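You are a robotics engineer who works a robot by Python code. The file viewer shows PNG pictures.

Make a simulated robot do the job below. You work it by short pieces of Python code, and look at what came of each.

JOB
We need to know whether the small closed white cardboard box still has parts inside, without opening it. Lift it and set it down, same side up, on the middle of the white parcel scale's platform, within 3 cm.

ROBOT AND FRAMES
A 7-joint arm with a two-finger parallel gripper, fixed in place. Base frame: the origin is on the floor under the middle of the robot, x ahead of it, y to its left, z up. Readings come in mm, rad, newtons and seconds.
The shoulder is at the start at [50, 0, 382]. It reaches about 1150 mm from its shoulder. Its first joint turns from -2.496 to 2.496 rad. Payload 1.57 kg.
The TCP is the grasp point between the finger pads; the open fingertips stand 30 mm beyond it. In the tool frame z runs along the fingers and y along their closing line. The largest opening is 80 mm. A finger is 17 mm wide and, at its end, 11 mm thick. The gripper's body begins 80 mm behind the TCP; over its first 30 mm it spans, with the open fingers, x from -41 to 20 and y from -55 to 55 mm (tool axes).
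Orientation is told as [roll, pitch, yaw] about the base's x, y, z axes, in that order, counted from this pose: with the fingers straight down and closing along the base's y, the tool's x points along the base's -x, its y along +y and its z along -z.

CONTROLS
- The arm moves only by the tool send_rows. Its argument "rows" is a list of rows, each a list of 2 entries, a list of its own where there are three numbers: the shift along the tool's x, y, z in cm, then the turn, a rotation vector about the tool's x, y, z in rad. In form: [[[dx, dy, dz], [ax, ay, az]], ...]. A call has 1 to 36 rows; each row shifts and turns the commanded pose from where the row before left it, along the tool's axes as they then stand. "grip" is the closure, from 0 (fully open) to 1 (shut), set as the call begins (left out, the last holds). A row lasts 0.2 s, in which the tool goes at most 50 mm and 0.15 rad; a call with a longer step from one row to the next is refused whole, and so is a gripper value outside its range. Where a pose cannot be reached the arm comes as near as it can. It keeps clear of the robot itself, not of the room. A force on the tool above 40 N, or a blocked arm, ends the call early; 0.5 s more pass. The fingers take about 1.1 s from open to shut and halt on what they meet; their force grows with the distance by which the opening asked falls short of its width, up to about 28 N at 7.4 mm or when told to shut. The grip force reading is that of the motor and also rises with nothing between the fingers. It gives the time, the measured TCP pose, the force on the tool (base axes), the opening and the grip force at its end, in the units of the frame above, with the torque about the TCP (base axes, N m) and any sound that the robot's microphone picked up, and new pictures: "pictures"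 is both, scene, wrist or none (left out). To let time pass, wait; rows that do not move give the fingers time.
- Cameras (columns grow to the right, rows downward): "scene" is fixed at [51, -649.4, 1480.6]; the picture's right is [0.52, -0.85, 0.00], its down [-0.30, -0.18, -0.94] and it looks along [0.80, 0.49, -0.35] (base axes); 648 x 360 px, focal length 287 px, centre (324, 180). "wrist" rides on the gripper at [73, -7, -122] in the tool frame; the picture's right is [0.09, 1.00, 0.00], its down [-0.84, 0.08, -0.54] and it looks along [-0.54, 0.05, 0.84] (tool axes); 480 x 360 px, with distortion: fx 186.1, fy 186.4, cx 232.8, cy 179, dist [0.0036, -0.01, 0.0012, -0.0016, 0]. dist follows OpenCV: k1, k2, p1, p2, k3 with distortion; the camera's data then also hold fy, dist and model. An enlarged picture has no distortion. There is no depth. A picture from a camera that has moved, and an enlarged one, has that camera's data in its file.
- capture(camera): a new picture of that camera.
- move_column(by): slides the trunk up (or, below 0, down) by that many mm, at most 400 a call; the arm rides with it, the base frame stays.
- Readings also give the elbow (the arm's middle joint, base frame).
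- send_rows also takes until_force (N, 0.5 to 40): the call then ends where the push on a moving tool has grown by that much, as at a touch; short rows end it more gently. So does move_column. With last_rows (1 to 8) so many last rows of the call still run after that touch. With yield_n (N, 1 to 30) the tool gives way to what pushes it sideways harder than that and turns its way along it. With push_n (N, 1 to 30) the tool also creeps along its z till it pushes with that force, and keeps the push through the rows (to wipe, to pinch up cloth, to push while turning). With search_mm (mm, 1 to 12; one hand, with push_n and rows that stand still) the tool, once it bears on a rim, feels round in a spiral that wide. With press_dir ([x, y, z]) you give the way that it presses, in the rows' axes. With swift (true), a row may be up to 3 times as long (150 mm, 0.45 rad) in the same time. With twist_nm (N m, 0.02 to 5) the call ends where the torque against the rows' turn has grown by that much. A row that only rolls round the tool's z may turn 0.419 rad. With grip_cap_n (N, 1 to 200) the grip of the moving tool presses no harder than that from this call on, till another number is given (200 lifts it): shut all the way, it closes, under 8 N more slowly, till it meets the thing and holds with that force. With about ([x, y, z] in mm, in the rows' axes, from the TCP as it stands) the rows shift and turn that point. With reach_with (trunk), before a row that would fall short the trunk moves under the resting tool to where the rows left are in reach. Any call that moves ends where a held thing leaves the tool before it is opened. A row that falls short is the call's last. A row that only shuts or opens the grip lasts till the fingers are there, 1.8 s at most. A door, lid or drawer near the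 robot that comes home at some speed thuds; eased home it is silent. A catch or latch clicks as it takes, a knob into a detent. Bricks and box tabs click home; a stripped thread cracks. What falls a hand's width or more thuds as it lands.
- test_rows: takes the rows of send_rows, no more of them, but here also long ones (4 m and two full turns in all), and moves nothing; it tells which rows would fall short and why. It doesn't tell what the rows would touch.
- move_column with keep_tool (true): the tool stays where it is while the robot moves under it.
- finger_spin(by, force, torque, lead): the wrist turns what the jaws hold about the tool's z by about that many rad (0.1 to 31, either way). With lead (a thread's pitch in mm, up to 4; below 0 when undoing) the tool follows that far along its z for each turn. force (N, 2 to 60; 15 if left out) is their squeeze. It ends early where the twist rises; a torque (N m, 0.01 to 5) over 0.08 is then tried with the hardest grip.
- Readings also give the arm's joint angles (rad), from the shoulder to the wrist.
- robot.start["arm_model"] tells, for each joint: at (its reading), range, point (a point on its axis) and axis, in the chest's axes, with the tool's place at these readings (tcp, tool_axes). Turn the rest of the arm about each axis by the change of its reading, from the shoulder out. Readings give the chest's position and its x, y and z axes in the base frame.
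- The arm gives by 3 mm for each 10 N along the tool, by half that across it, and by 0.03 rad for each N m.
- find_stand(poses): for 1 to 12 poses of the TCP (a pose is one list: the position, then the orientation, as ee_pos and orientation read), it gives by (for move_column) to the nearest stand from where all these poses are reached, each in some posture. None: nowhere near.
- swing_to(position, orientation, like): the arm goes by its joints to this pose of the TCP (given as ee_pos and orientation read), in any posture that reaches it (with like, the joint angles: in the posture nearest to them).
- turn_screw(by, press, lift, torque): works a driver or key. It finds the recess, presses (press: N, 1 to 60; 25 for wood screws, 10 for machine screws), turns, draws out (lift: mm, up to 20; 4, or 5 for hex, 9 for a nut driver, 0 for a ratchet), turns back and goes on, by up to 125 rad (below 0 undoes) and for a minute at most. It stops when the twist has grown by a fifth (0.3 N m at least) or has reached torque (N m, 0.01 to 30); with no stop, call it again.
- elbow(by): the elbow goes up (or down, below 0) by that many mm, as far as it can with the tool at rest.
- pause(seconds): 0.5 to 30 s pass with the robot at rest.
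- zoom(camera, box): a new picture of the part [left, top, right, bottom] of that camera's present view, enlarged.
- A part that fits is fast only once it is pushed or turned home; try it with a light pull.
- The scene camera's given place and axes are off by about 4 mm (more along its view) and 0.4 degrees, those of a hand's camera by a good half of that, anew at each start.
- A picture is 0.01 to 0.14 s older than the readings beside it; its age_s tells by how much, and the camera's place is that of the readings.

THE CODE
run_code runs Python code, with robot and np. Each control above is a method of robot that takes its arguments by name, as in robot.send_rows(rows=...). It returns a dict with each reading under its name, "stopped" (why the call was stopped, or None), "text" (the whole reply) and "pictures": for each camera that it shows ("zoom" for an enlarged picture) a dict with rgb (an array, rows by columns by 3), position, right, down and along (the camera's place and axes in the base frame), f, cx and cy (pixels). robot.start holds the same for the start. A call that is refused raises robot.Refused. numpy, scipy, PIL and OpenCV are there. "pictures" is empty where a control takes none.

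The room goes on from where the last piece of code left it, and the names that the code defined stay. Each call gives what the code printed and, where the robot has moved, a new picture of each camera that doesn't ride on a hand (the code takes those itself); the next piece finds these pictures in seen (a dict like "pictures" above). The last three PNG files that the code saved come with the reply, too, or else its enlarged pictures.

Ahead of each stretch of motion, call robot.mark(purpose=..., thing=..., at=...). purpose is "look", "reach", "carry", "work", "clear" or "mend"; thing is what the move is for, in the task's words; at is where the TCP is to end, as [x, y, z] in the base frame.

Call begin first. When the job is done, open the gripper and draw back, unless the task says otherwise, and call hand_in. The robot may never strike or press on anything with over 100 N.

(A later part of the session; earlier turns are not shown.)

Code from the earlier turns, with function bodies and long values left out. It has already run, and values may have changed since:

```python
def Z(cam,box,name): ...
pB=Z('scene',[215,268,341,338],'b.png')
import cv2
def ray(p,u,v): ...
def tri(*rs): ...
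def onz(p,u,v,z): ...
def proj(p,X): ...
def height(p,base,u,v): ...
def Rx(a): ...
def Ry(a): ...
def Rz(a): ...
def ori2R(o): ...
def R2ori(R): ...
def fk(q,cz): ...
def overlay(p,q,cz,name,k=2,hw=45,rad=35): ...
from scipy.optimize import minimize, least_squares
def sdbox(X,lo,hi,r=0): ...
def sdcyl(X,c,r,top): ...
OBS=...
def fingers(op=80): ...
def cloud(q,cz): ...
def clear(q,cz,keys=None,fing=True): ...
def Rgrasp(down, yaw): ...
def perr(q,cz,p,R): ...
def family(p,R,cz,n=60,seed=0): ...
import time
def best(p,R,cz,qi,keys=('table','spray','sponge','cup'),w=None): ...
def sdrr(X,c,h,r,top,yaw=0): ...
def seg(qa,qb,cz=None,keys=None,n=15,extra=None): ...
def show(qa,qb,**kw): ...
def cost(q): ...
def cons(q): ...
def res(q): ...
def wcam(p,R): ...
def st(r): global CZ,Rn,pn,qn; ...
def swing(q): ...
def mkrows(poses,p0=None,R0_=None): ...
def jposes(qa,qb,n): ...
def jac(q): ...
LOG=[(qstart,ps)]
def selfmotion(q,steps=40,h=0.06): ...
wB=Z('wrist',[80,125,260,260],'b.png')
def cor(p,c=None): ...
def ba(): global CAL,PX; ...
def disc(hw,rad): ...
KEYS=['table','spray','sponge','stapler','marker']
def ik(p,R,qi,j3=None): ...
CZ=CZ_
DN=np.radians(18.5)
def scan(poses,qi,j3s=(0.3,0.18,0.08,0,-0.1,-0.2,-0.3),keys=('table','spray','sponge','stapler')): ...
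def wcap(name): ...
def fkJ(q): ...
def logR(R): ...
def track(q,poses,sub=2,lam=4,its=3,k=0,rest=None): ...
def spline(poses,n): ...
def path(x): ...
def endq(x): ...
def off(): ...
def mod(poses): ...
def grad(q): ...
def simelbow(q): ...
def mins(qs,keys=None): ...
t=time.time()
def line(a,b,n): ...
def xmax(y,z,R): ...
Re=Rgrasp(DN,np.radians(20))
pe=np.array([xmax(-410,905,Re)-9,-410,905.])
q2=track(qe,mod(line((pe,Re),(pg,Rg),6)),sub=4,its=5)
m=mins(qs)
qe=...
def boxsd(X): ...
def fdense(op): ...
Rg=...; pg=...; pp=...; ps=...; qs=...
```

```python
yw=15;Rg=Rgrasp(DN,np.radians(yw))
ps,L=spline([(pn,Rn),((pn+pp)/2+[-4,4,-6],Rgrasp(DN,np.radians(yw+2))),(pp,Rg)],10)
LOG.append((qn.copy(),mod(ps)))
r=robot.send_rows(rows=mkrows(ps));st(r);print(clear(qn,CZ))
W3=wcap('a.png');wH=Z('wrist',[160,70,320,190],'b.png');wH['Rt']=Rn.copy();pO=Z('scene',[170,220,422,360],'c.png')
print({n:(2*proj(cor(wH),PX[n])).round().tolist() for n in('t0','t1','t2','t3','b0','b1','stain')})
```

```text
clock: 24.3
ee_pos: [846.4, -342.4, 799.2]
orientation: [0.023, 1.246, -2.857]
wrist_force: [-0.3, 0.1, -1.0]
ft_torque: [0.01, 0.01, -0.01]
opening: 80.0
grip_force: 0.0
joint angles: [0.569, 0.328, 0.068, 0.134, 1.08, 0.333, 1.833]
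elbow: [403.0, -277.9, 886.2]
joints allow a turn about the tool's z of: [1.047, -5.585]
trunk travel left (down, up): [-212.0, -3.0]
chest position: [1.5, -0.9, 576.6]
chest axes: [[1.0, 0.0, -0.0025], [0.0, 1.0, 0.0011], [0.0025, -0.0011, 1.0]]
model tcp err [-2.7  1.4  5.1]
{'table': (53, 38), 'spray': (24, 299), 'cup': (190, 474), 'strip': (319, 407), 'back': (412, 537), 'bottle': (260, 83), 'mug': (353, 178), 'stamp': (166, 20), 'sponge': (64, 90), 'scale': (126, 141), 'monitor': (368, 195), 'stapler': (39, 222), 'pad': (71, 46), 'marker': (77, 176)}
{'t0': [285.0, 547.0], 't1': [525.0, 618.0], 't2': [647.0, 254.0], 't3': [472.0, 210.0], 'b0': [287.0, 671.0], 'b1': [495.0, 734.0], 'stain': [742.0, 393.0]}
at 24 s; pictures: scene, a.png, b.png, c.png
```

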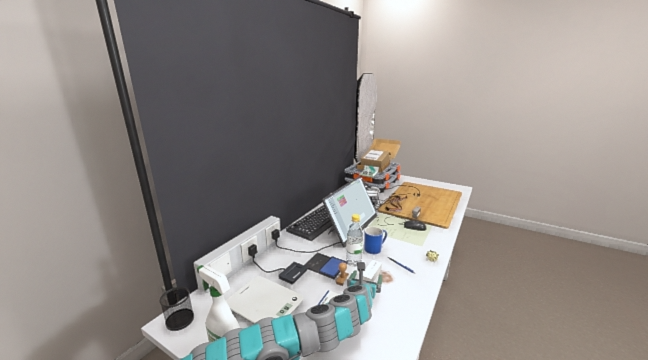

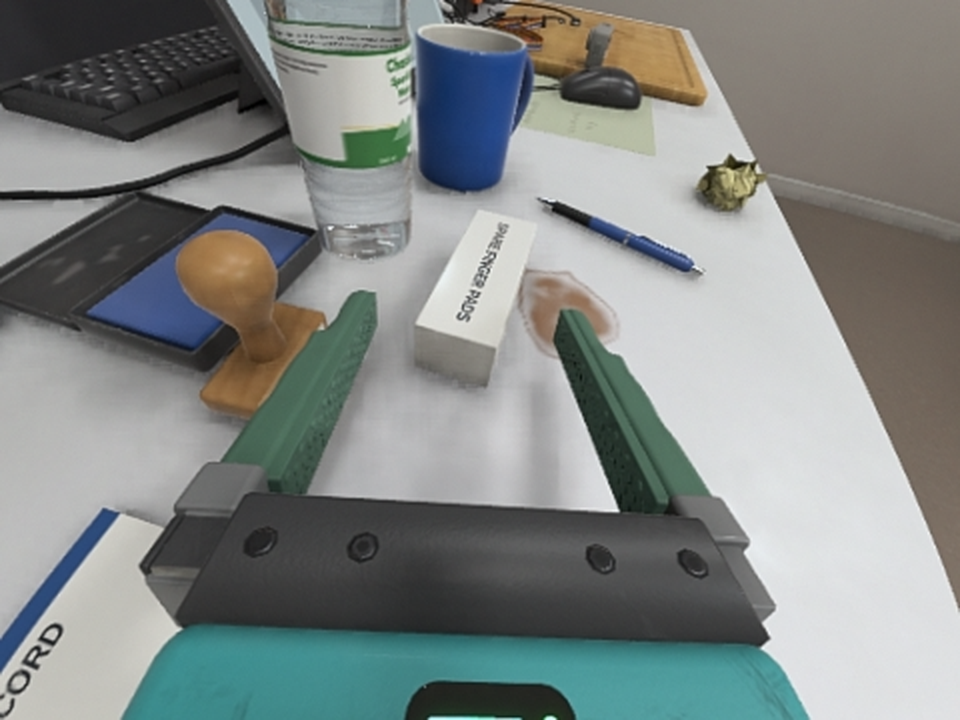

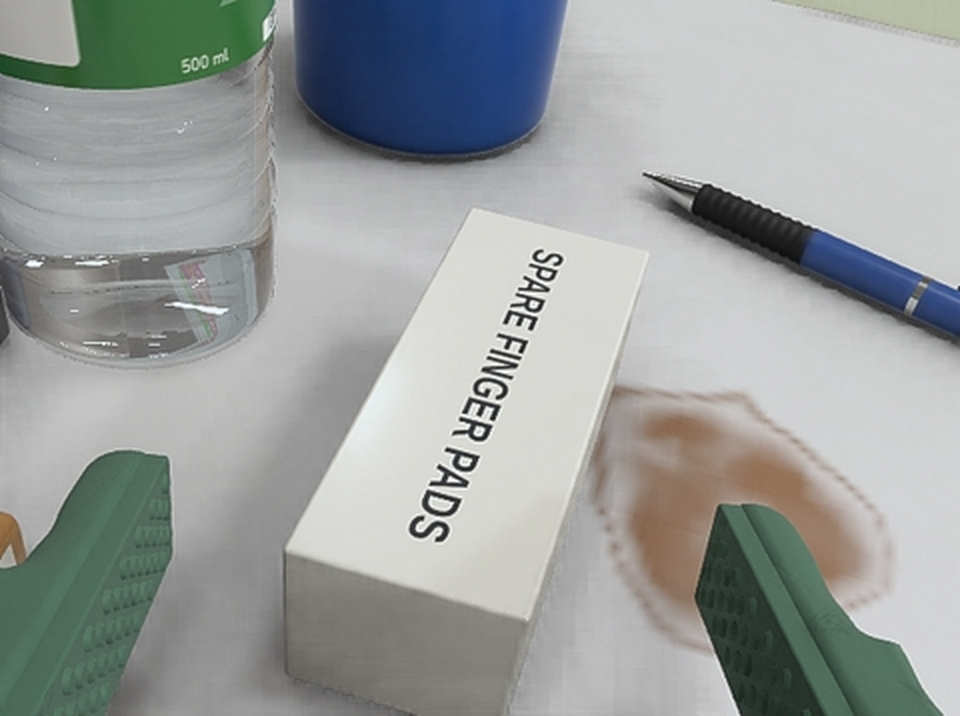

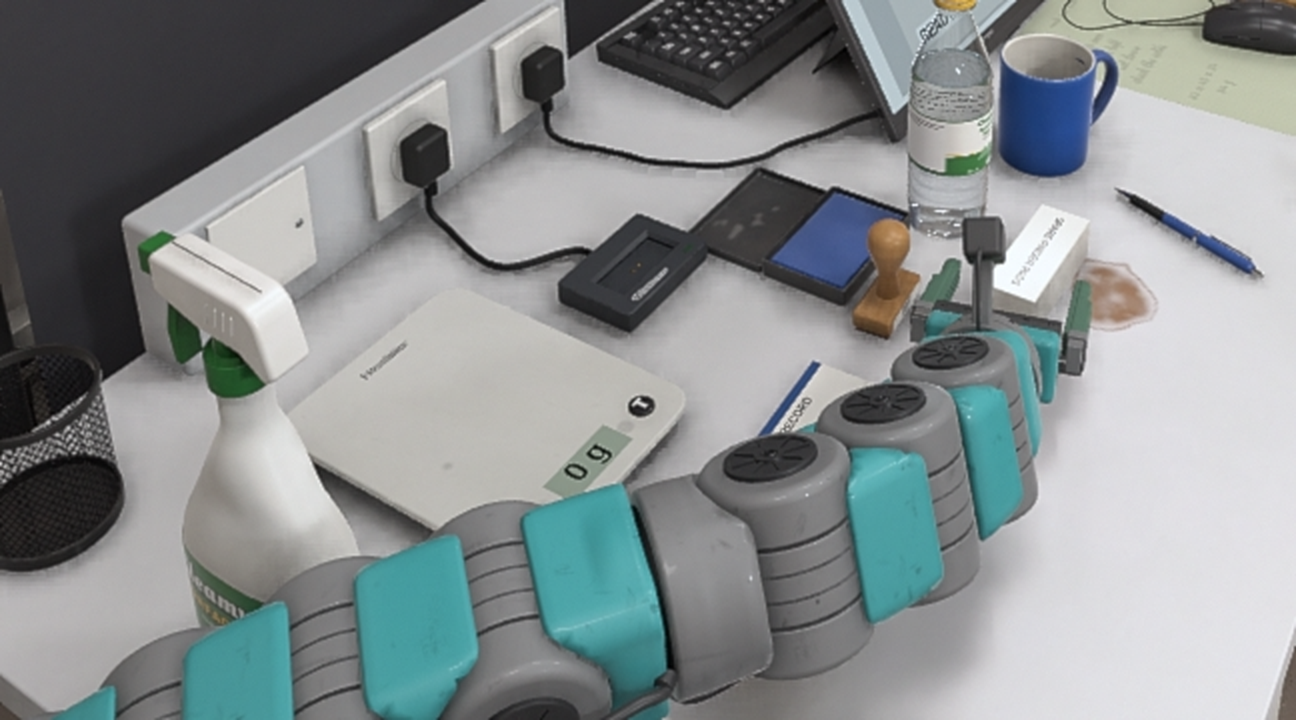

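```python
pg=np.array([877,-334.5,774.]);ps2=line((pn,Rn),(pg,Rg),5);qs=track(qn,mod(ps2),sub=4,its=5);m=mins(qs,KEYS+['stamp','pad']);print(qs[-1].round(3),m)
r=robot.send_rows(rows=mkrows(ps2),until_force=8);st(r);print(clear(qn,CZ))
if not r['stopped'] and np.linalg.norm(pn-pg)<5:
    r=robot.send_rows(rows=[[[0,0,0],[0,0,0]]],grip=1,grip_cap_n=20);st(r)
W4=wcap('a.png');pO=Z('scene',[170,220,422,360],'c.png')
```

```text
[0.556 0.363 0.052 0.103 1.084 0.326 1.881] {'table': (27, 13), 'spray': (18, 303), 'sponge': (34, 91), 'stapler': (28, 228), 'marker': (46, 179), 'stamp': (130, 16), 'pad': (48, 23)}
clock: 26.3
ee_pos: [875.2, -336.1, 773.5]
orientation: [-0.01, 1.242, -2.889]
wrist_force: [0.1, -0.1, 0.5]
ft_torque: [0.0, -0.02, -0.02]
opening: 80.0
grip_force: 0.1
joint angles: [0.557, 0.367, 0.052, 0.096, 1.066, 0.332, 1.906]
elbow: [433.4, -278.6, 853.8]
joints allow a turn about the tool's z of: [1.047, -5.411]
trunk travel left (down, up): [-212.0, -3.0]
chest position: [1.7, -0.9, 576.6]
chest axes: [[1.0, 0.0, -0.0028], [0.0, 1.0, 0.0012], [0.0028, -0.0012, 1.0]]
model tcp err [-0.7  2.7  2. ]
{'table': (24, 10), 'spray': (18, 320), 'cup': (184, 485), 'strip': (309, 399), 'back': (411, 529), 'bottle': (229, 52), 'mug': (317, 147), 'stamp': (129, 20), 'sponge': (32, 104), 'scale': (90, 144), 'monitor': (337, 166), 'stapler': (27, 253), 'pad': (49, 23), 'marker': (43, 192)}
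clock: 28.0
ee_pos: [876.5, -335.5, 775.2]
orientation: [-0.019, 1.246, -2.898]
wrist_force: [-1.0, 0.4, 0.8]
mean force: [-0.03, 0.06, 0.2]
ft_torque: [-0.07, 0.03, -0.05]
opening: 39.0
grip_force: 17.5
joint angles: [0.552, 0.365, 0.056, 0.099, 1.079, 0.33, 1.892]
elbow: [432.5, -276.1, 853.7]
joints allow a turn about the tool's z of: [1.047, -5.411]
trunk travel left (down, up): [-212.0, -3.0]
chest position: [1.5, -0.8, 576.6]
chest axes: [[1.0, 0.0, -0.0025], [0.0, 1.0, 0.0011], [0.0025, -0.0011, 1.0]]
model tcp err [-2.2  2.1  3.5]
at 28 s; pictures: scene, a.png, c.png
```

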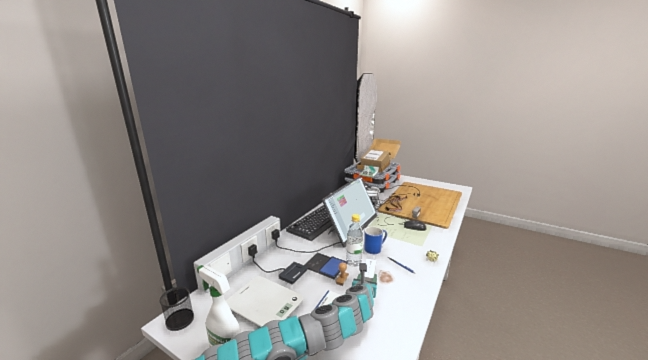

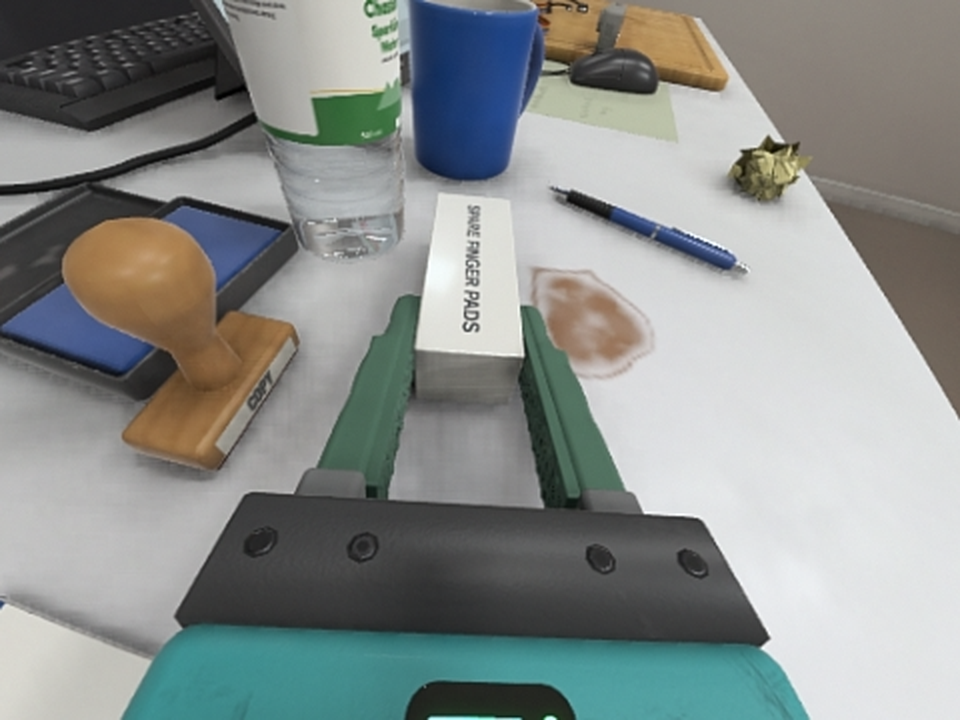

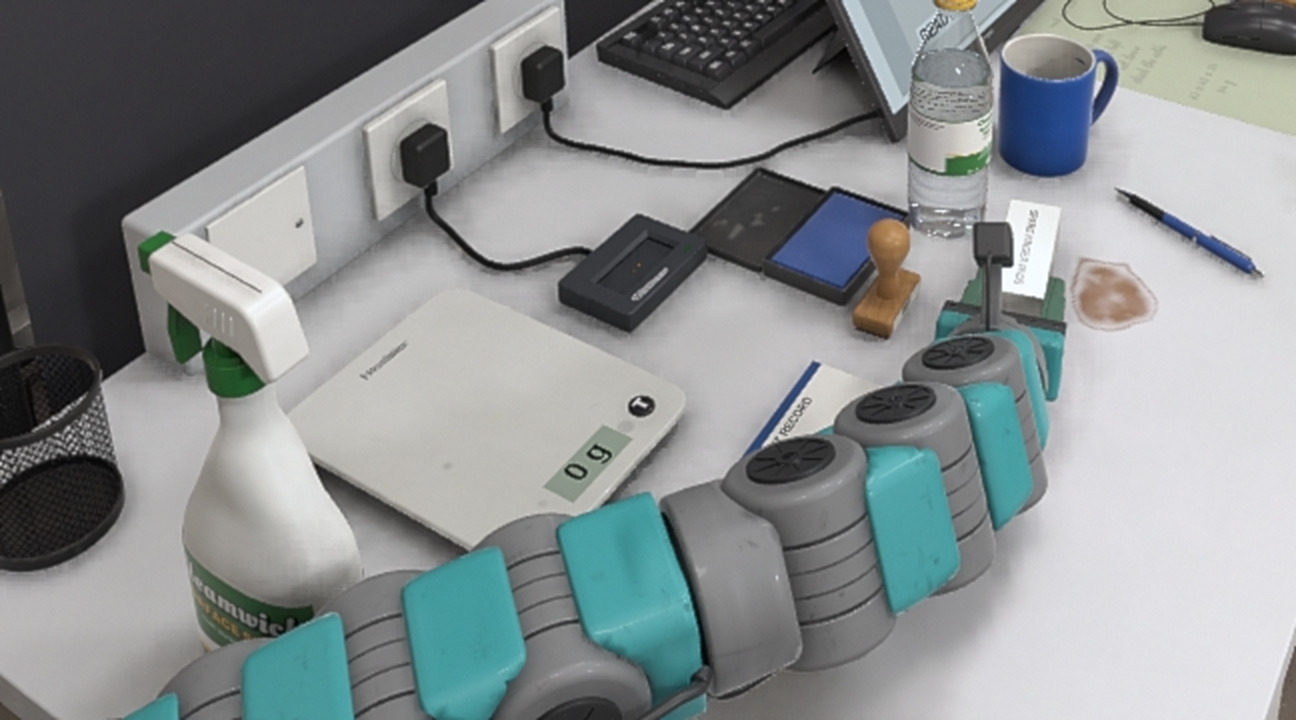

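```python
top=np.array([onz(cor(W4),u/2,v/2,780.7) for u,v in [(416,350),(524,357),(510,199),(438,194)]]);print(top,top.mean(0),[np.linalg.norm(top[i]-top[i-1]).round(1) for i in range(4)])
pG_,RG_=pn.copy(),Rn.copy()
TOPT=(top-pn)@Rn;BC=(top.mean(0)-[0,0,32.3]-pn)@Rn
BOX=np.array([(top[i]*(1-s)+top[i-1]*s-[0,0,h]-pn)@Rn for i in range(4) for s in np.linspace(0,1,6)[:-1] for h in(0,32.3)])
OBS['charger']=lambda X:sdbox(X,[718,-108,740],[820,-36,774])
def full(qs,op=39,box=True,e=None):
    e=off() if e is None else e;out={}
    for q in qs:
        A,H,P,R=cloud(q,CZ);H=np.vstack([H,P[-1]+fdense(op)@R.T])-e;B=P[-1]+BOX@R.T-e
        for k,f in OBS.items(): out.setdefault(k,[]).append([f(A-0.6*e).min(),f(H).min(),f(B).min() if box else 999])
    return {k:np.min(v,0).round().astype(int).tolist() for k,v in out.items() if np.min(v)<60}
yaw0=np.arctan2(Rn[1,2],Rn[0,2]);print(np.degrees(yaw0),BC)
TGT=np.array([603,-76,766.6])
def Ryaw(d): return Rz(np.radians(d)-yaw0)@RG_
for yw in (46,50,54,58):
    Rp=Ryaw(yw);pl=TGT-Rp@BC
    ps,L=spline([(pn,Rn),(pn+[-14,-4,24],Rn),(np.array([790,-335,838.]),Ryaw(20)),(np.array([660,-225,845.]),Ryaw(20+0.62*(yw-20))),(pl+[0,0,25],Rp)],24)
    qs=track(qn,mod(ps+line(ps[-1],(pl,Rp),3)),sub=3,its=4)
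    print(yw,pl.round(),round(L),qs[-1].round(2),'minJ4',min(q[3] for q in qs).round(3));print('  ',full(qs[1:24]));print('  ',full(qs[24:]))
```

```text
[[ 865.4 -320.1  780.7]
 [ 876.  -357.   780.7]
 [ 983.  -327.9  780.7]
 [ 970.8 -290.7  780.7]] [ 923.8   -323.925  780.7  ] [np.float64(109.4), np.float64(38.4), np.float64(110.9), np.float64(39.1)]
15.105492866238855 [-9.85931843  1.21428135 54.68848129]
46 [ 568. -110.  793.] 462 [0.62 0.08 0.21 0.46 0.92 0.4  1.17] minJ4 0.1
   {'table': [41, 41, 32], 'spray': [23, 14, 109], 'bottle': [251, 78, 27], 'stamp': [158, 36, -2], 'sponge': [64, 37, 53], 'scale': [95, 34, 24], 'stapler': [35, 92, 254], 'pad': [75, 49, 57], 'marker': [63, 57, 128], 'charger': [250, 98, 35]}
   {'table': [51, 28, 18], 'spray': [25, 14, 109], 'sponge': [82, 32, 102], 'scale': [82, 9, -1], 'marker': [40, 42, 139]}
50 [ 571. -113.  793.] 468 [0.62 0.1  0.2  0.44 0.92 0.43 1.18] minJ4 0.099
   {'table': [42, 41, 32], 'spray': [23, 26, 111], 'bottle': [251, 78, 27], 'stamp': [158, 36, -3], 'sponge': [64, 35, 54], 'scale': [95, 34, 24], 'stapler': [36, 92, 253], 'pad': [75, 49, 57], 'marker': [60, 56, 127], 'charger': [250, 96, 36]}
   {'table': [51, 28, 18], 'spray': [38, 26, 111], 'sponge': [70, 27, 101], 'scale': [82, 9, -1], 'stapler': [59, 108, 275], 'marker': [35, 36, 140]}
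54 [ 573. -115.  793.] 475 [0.62 0.12 0.18 0.41 0.91 0.47 1.18] minJ4 0.099
   {'table': [42, 42, 32], 'spray': [23, 35, 114], 'bottle': [252, 78, 27], 'stamp': [159, 36, -4], 'sponge': [62, 32, 54], 'scale': [97, 34, 24], 'stapler': [36, 92, 253], 'pad': [75, 49, 58], 'marker': [59, 57, 126], 'charger': [250, 94, 36]}
   {'table': [51, 28, 18], 'spray': [51, 35, 114], 'sponge': [57, 23, 101], 'scale': [83, 9, -1], 'stapler': [46, 105, 276], 'marker': [33, 32, 140]}
58 [ 576. -117.  793.] 483 [0.62 0.13 0.17 0.39 0.91 0.5  1.18] minJ4 0.099
   {'table': [42, 42, 33], 'spray': [23, 42, 116], 'bottle': [252, 79, 27], 'stamp': [159, 35, -5], 'sponge': [56, 30, 54], 'scale': [99, 34, 24], 'stapler': [36, 94, 252], 'pad': [76, 50, 58], 'marker': [59, 57, 126], 'charger': [251, 92, 37]}
   {'table': [51, 28, 18], 'spray': [65, 42, 116], 'sponge': [43, 13, 100], 'scale': [84, 9, -1], 'stapler': [36, 105, 277], 'marker': [33, 32, 141]}
at 28 s; pictures: none, as the robot has not moved
```

```python
Rp=Ryaw(53);pl=TGT-Rp@BC
ps,L=spline([(pn,Rn),(pn+[-15,-5,25],Rn),(np.array([790,-352,850.]),Ryaw(16)),(np.array([680,-275,866.]),Ryaw(30)),(np.array([603,-165,848.]),Ryaw(46)),(pl+[0,0,22],Rp)],24)
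qs=track(qn,mod(ps),sub=3,its=4);m=full(qs[1:]);print(round(L),qs[-1].round(2),min(q[3] for q in qs),m,full(qs[:1]))
if min(min(v) for v in m.values())>=18:
    robot.mark(purpose='carry',thing='small closed white cardboard box',at=pl.round(1).tolist())
    r=robot.send_rows(rows=mkrows(ps));st(r);print(full([qn]))
    W5=wcap('a.png');pO=Z('scene',[170,220,422,360],'c.png')
```

```text
508 [0.61 0.11 0.19 0.41 0.91 0.47 1.24] 0.09926648155045463 {'table': [43, 44, 35], 'spray': [24, 34, 113], 'bottle': [254, 81, 30], 'stamp': [161, 46, 18], 'sponge': [67, 35, 61], 'scale': [94, 31, 21], 'stapler': [37, 94, 241], 'pad': [78, 52, 70], 'marker': [56, 54, 126], 'charger': [253, 104, 55]} {'table': [32, 28, 18], 'spray': [21, 316, 449], 'bottle': [240, 68, 23], 'stamp': [144, 41, 55], 'sponge': [49, 103, 253], 'stapler': [28, 244, 415], 'pad': [64, 37, 88], 'marker': [55, 191, 332]}
clock: 33.3
ee_pos: [572.8, -112.6, 813.5]
orientation: [-0.008, 1.248, -2.23]
wrist_force: [0.4, -0.6, -1.4]
ft_torque: [-0.02, 0.03, -0.02]
opening: 38.9
grip_force: 17.7
joint angles: [0.623, 0.105, 0.175, 0.41, 0.932, 0.468, 1.222]
elbow: [220.6, -225.7, 995.7]
joints allow a turn about the tool's z of: [1.745, -4.538]
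trunk travel left (down, up): [-212.0, -3.0]
chest position: [0.2, -1.2, 576.0]
chest axes: [[1.0, 0.0, -0.0011], [0.0, 1.0, 0.0005], [0.0011, -0.0005, 1.0]]
model tcp err [-1.5  0.1  2.2]
{'table': [71, 48, 39], 'spray': [47, 33, 113], 'sponge': [68, 35, 102], 'scale': [92, 29, 20], 'stapler': [60, 110, 277], 'marker': [53, 53, 143]}
at 33 s; pictures: scene, a.png, c.png
```

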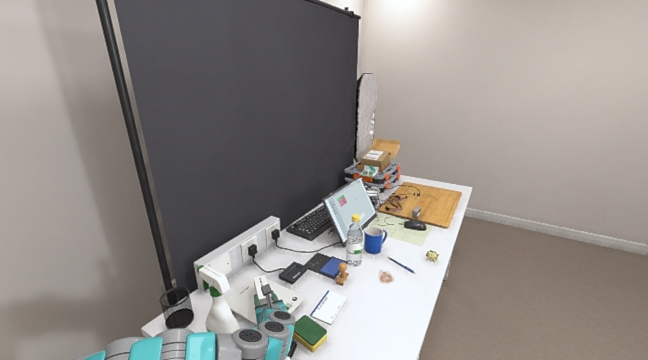

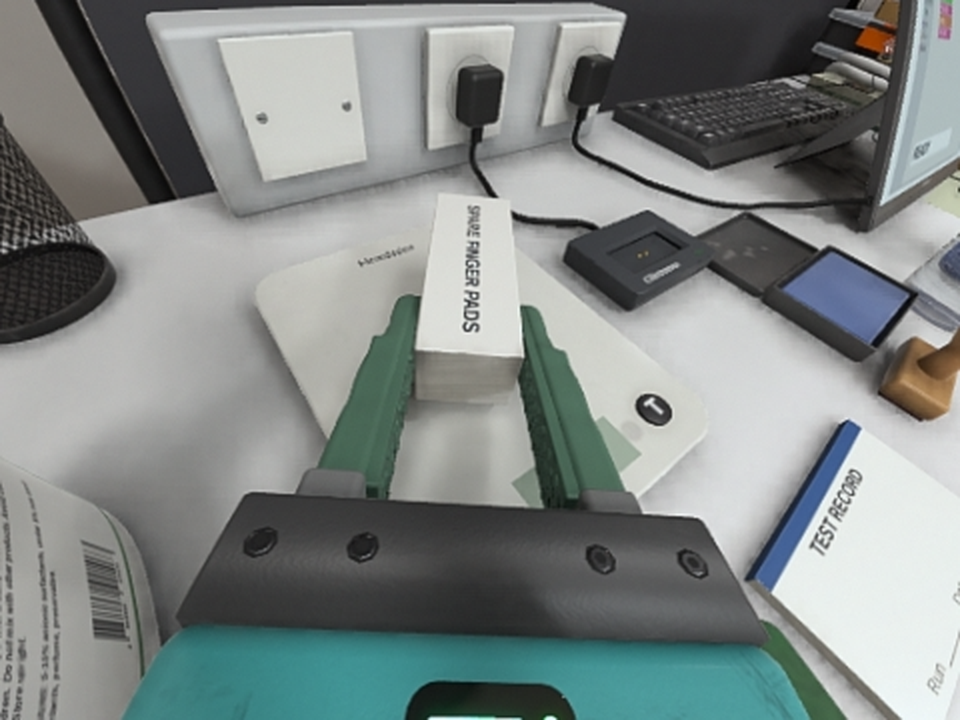

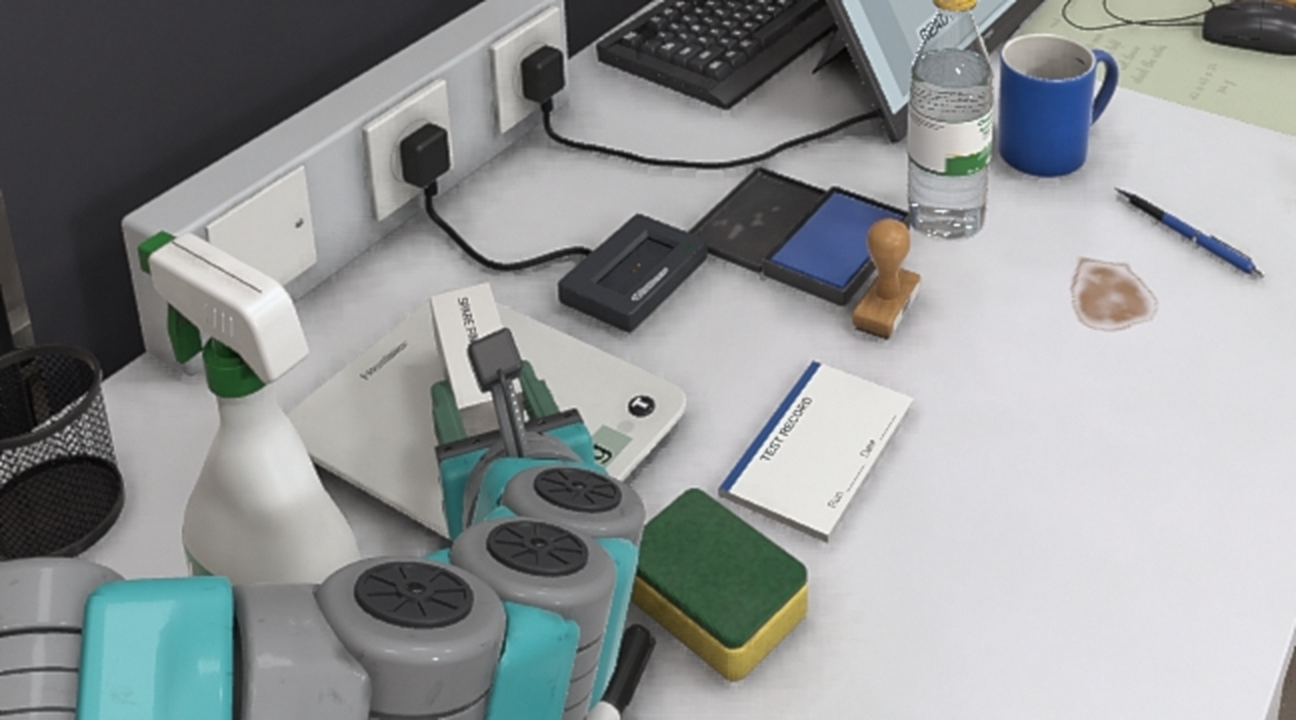

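```python
print('T',tri(ray(cor(pB),410,158),ray(cor(W5),654/2,409/2),ray(cor(wB),252,62)),'box bottom centre',(pn+Rn@BC).round(1),'top z',(pn+TOPT@Rn.T)[:,2].round(1))
zs=[6,11,15,18,20,21.5,23,24.5]
r=robot.send_rows(rows=mkrows([(pn-[0,0,d],Rn) for d in zs]),until_force=3);st(r);print((pn+Rn@BC).round(1),full([qn]))
W6=wcap('a.png');pO=Z('scene',[215,268,341,338],'c.png')
```

```text
T (array([ 658.8, -163.7,  766.7]), [0.2, 0.3, 0.4]) box bottom centre [603.3 -74.5 786.8] top z [818.9 819.1 819.3 819.1]
clock: 35.4
ee_pos: [570.8, -113.9, 793.2]
orientation: [-0.011, 1.248, -2.233]
wrist_force: [0.1, 0.4, -1.4]
ft_torque: [-0.03, 0.02, 0.01]
opening: 38.9
grip_force: 16.8
joint angles: [0.621, 0.11, 0.185, 0.421, 0.918, 0.457, 1.175]
elbow: [219.7, -232.8, 989.2]
joints allow a turn about the tool's z of: [1.92, -4.538]
trunk travel left (down, up): [-212.0, -2.0]
chest position: [0.2, -1.2, 576.0]
chest axes: [[1.0, 0.0, -0.0011], [0.0, 1.0, 0.0005], [0.0011, -0.0005, 1.0]]
stopped in row 8: the force on the tool changed by as much as was asked; the commanded pose now lies on the row's line, as far along as the tool got
model tcp err [0.1 1.9 1.5]
[601.3 -75.8 766.5] {'table': [50, 28, 18], 'spray': [46, 31, 111], 'sponge': [62, 26, 101], 'scale': [82, 9, -1], 'stapler': [50, 106, 275], 'marker': [32, 33, 139]}
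at 35 s; pictures: scene, a.png, c.png
```

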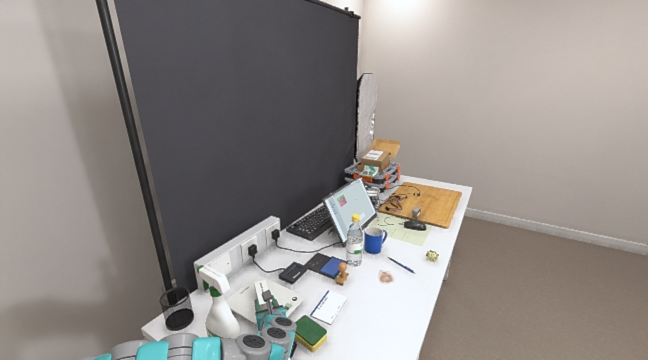

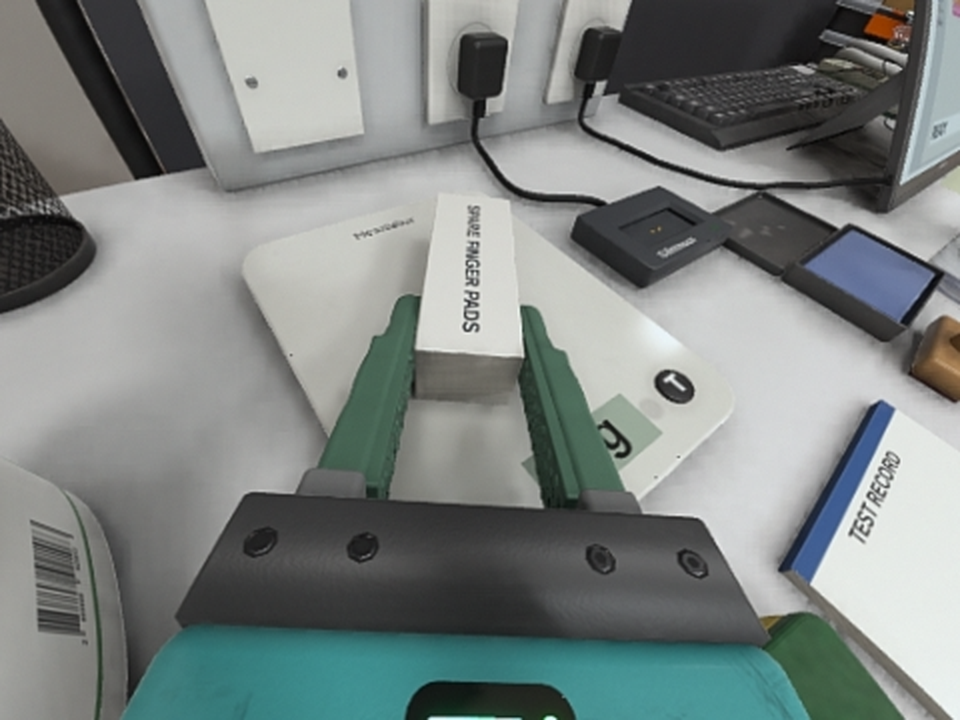

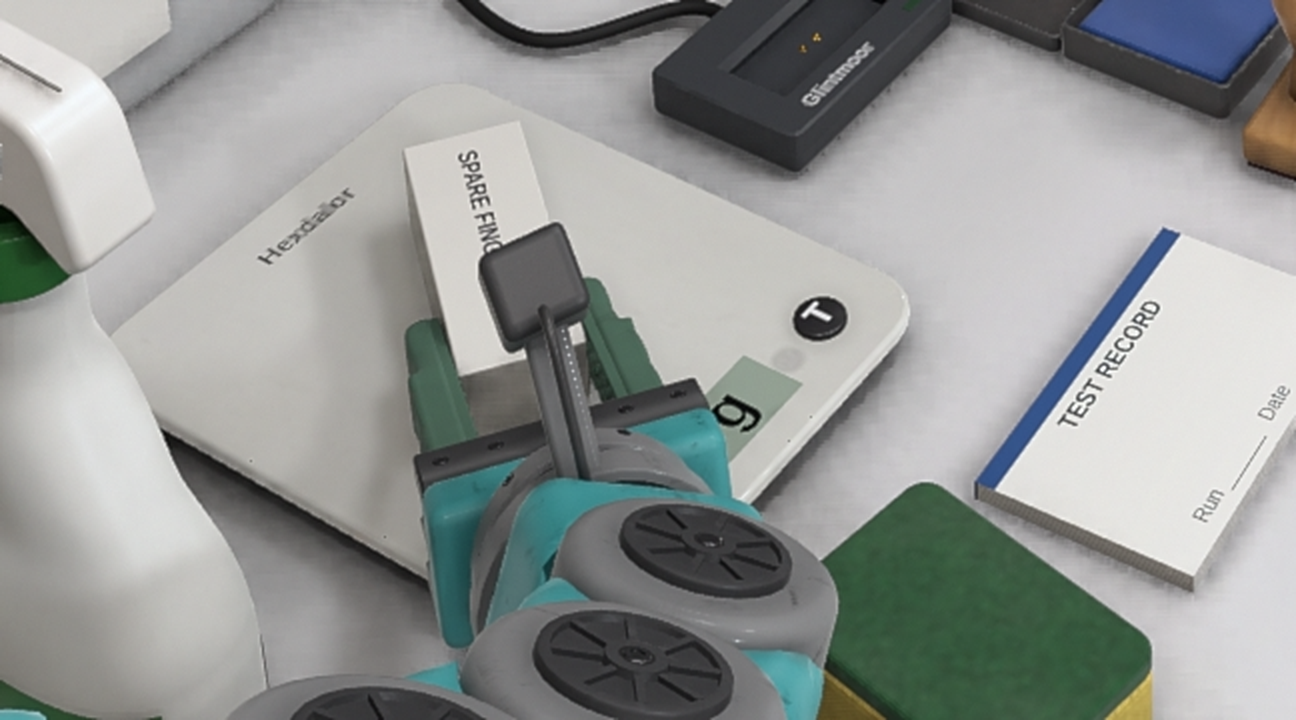

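```python
cB=pn+Rn@BC;yB=np.arctan2(Rn[1,2],Rn[0,2])
OBS['box']=lambda X:sdrr(X,cB[:2],[55,19.5],1,799,yB)
pend=np.array([572,-212,915.])
ps,L=spline([(pn,Rn),(pn+[-4,-7,35],Rn),(pn+[-4,-35,80],Rn),(pend,Rn)],8)
qs=track(qn,mod(ps),sub=3,its=4);m=full([qn]+qs,op=80,box=False);print(qs[-1].round(2),m)
if min(min(v) for v in m.values())>=8:
    robot.mark(purpose='clear',thing='small closed white cardboard box',at=pend.tolist())
    r=robot.send_rows(rows=[[[0,0,0],[0,0,0]]],grip=0);print(r['opening'],r['stopped'])
    if r['opening']>70:
        r=robot.send_rows(rows=mkrows(ps));st(r);print(full([qn],80,False))
    W7=wcap('a.png');wI=Z('wrist',[130,90,330,240],'b.png');wI['Rt']=Rn.copy();pO=Z('scene',[170,220,422,360],'c.png')
```

```text
[0.7  0.17 0.16 0.25 0.97 0.6  1.55] {'table': [50, 28, 999], 'spray': [46, 29, 999], 'sponge': [62, 26, 999], 'scale': [82, 9, 999], 'stapler': [50, 104, 999], 'marker': [32, 33, 999], 'box': [155, 19, 999]}
79.8 None
clock: 39.1
ee_pos: [576.4, -212.2, 916.6]
orientation: [-0.021, 1.246, -2.241]
wrist_force: [0.6, -0.3, 0.6]
ft_torque: [-0.02, 0.01, 0.0]
opening: 79.8
grip_force: 0.0
joint angles: [0.675, 0.168, 0.169, 0.244, 0.955, 0.597, 1.566]
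elbow: [227.6, -270.3, 1009.0]
joints allow a turn about the tool's z of: [1.396, -4.712]
trunk travel left (down, up): [-212.0, -2.0]
chest position: [0.3, -1.4, 576.0]
chest axes: [[1.0, 0.0, -0.0012], [0.0, 1.0, 0.0009], [0.0012, -0.0009, 1.0]]
model tcp err [0.3 2.7 0.8]
{}
at 39 s; pictures: scene, a.png, b.png, c.png
```

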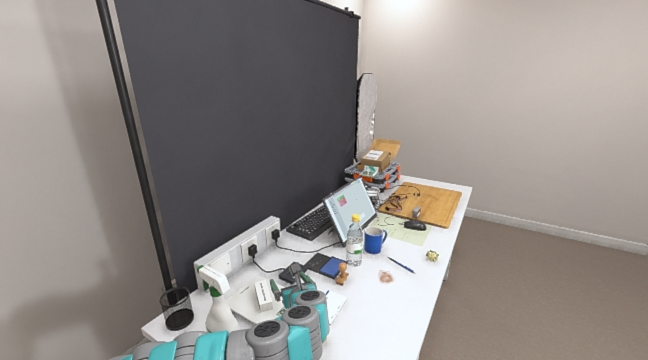

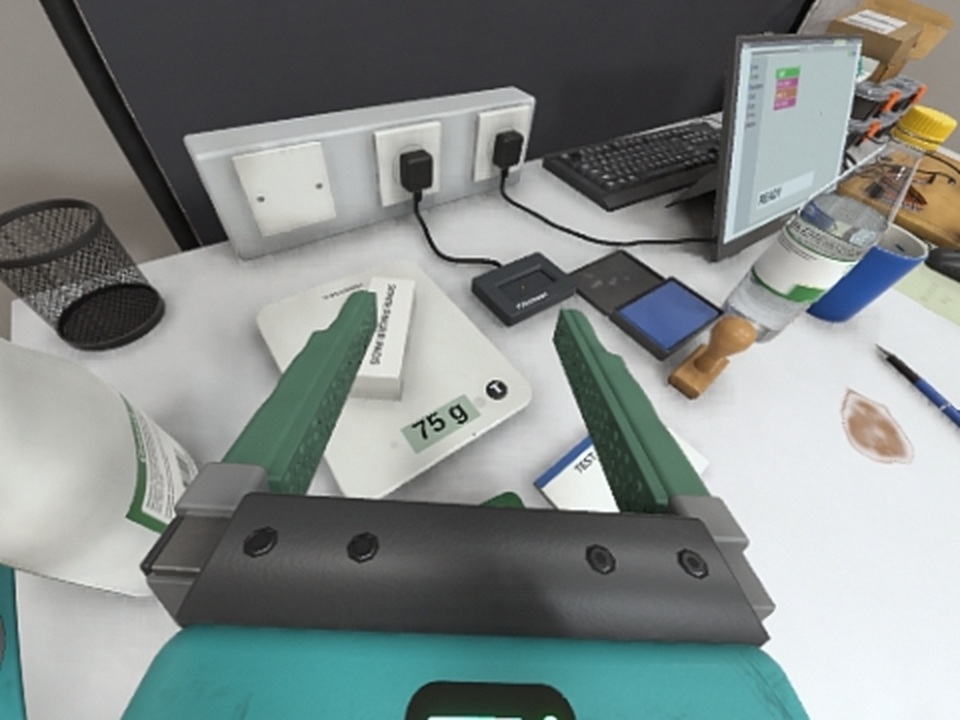

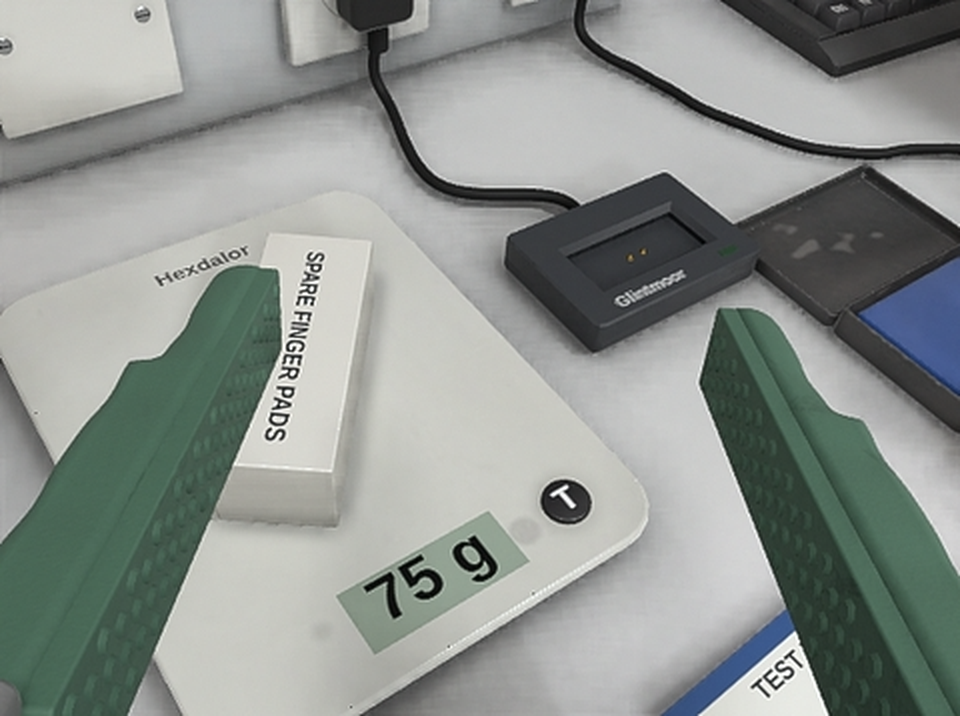

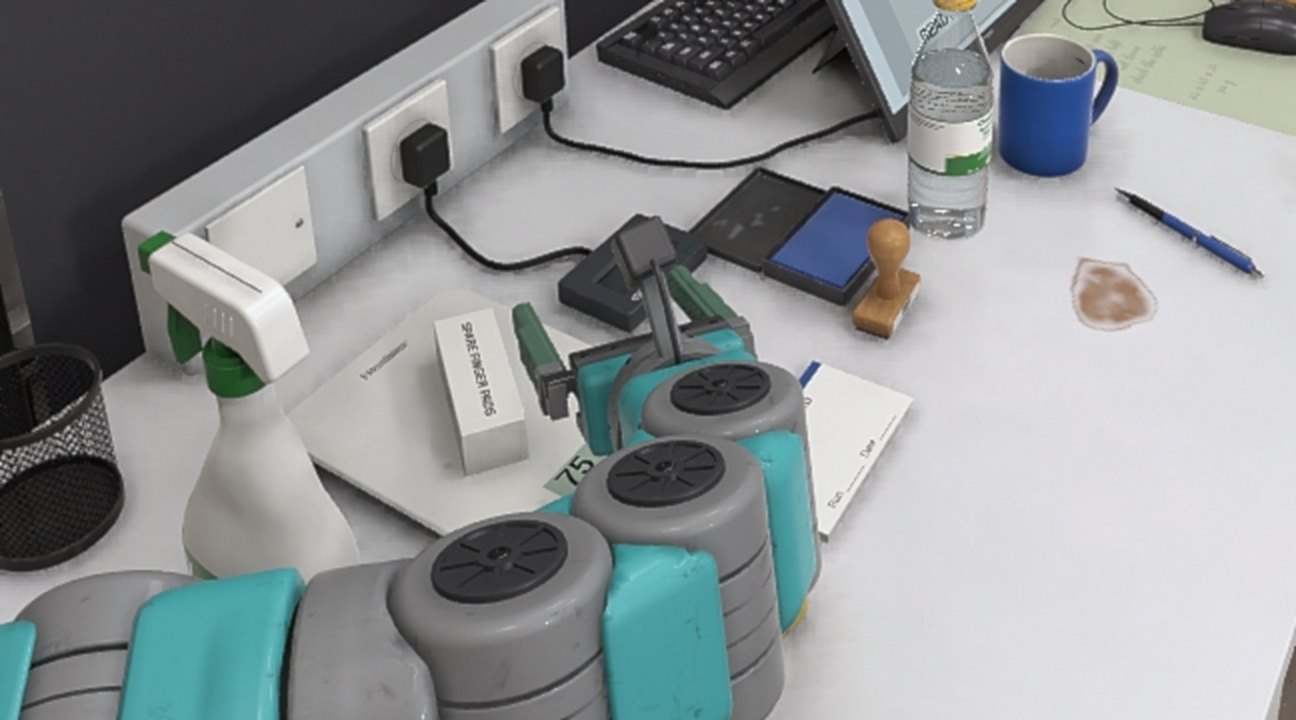

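```python
tp=np.array([onz(cor(pO),u/2,v/2,798.8) for u,v in[(433,322),(492,308),(526,421),(461,436)]]).mean(0)
tw=np.array([onz(cor(wI),u/2,v/2,798.8) for u,v in[(269,234),(334,471)]]).mean(0)
sc=np.array([onz(cor(wB),u/2,v/2,766.5) for u,v in[(108,102),(552,73),(569,394),(84,439)]]).mean(0)
print(tp,tw,sc,np.linalg.norm((tp-sc)[:2]),np.linalg.norm((tw-sc)[:2]),clear(qn,CZ,['box','scale','spray']))
```

```text
[601.7   -75.675 798.8  ] [602.6 -73.2 798.8] [601.225 -80.35  766.5  ] 4.699069056738817 7.281011262180555 {'box': (269, 109), 'scale': (221, 133), 'spray': (137, 86)}
at 39 s; pictures: none, as the robot has not moved
```

Request:
hand_in()

```text
Handed in.
```

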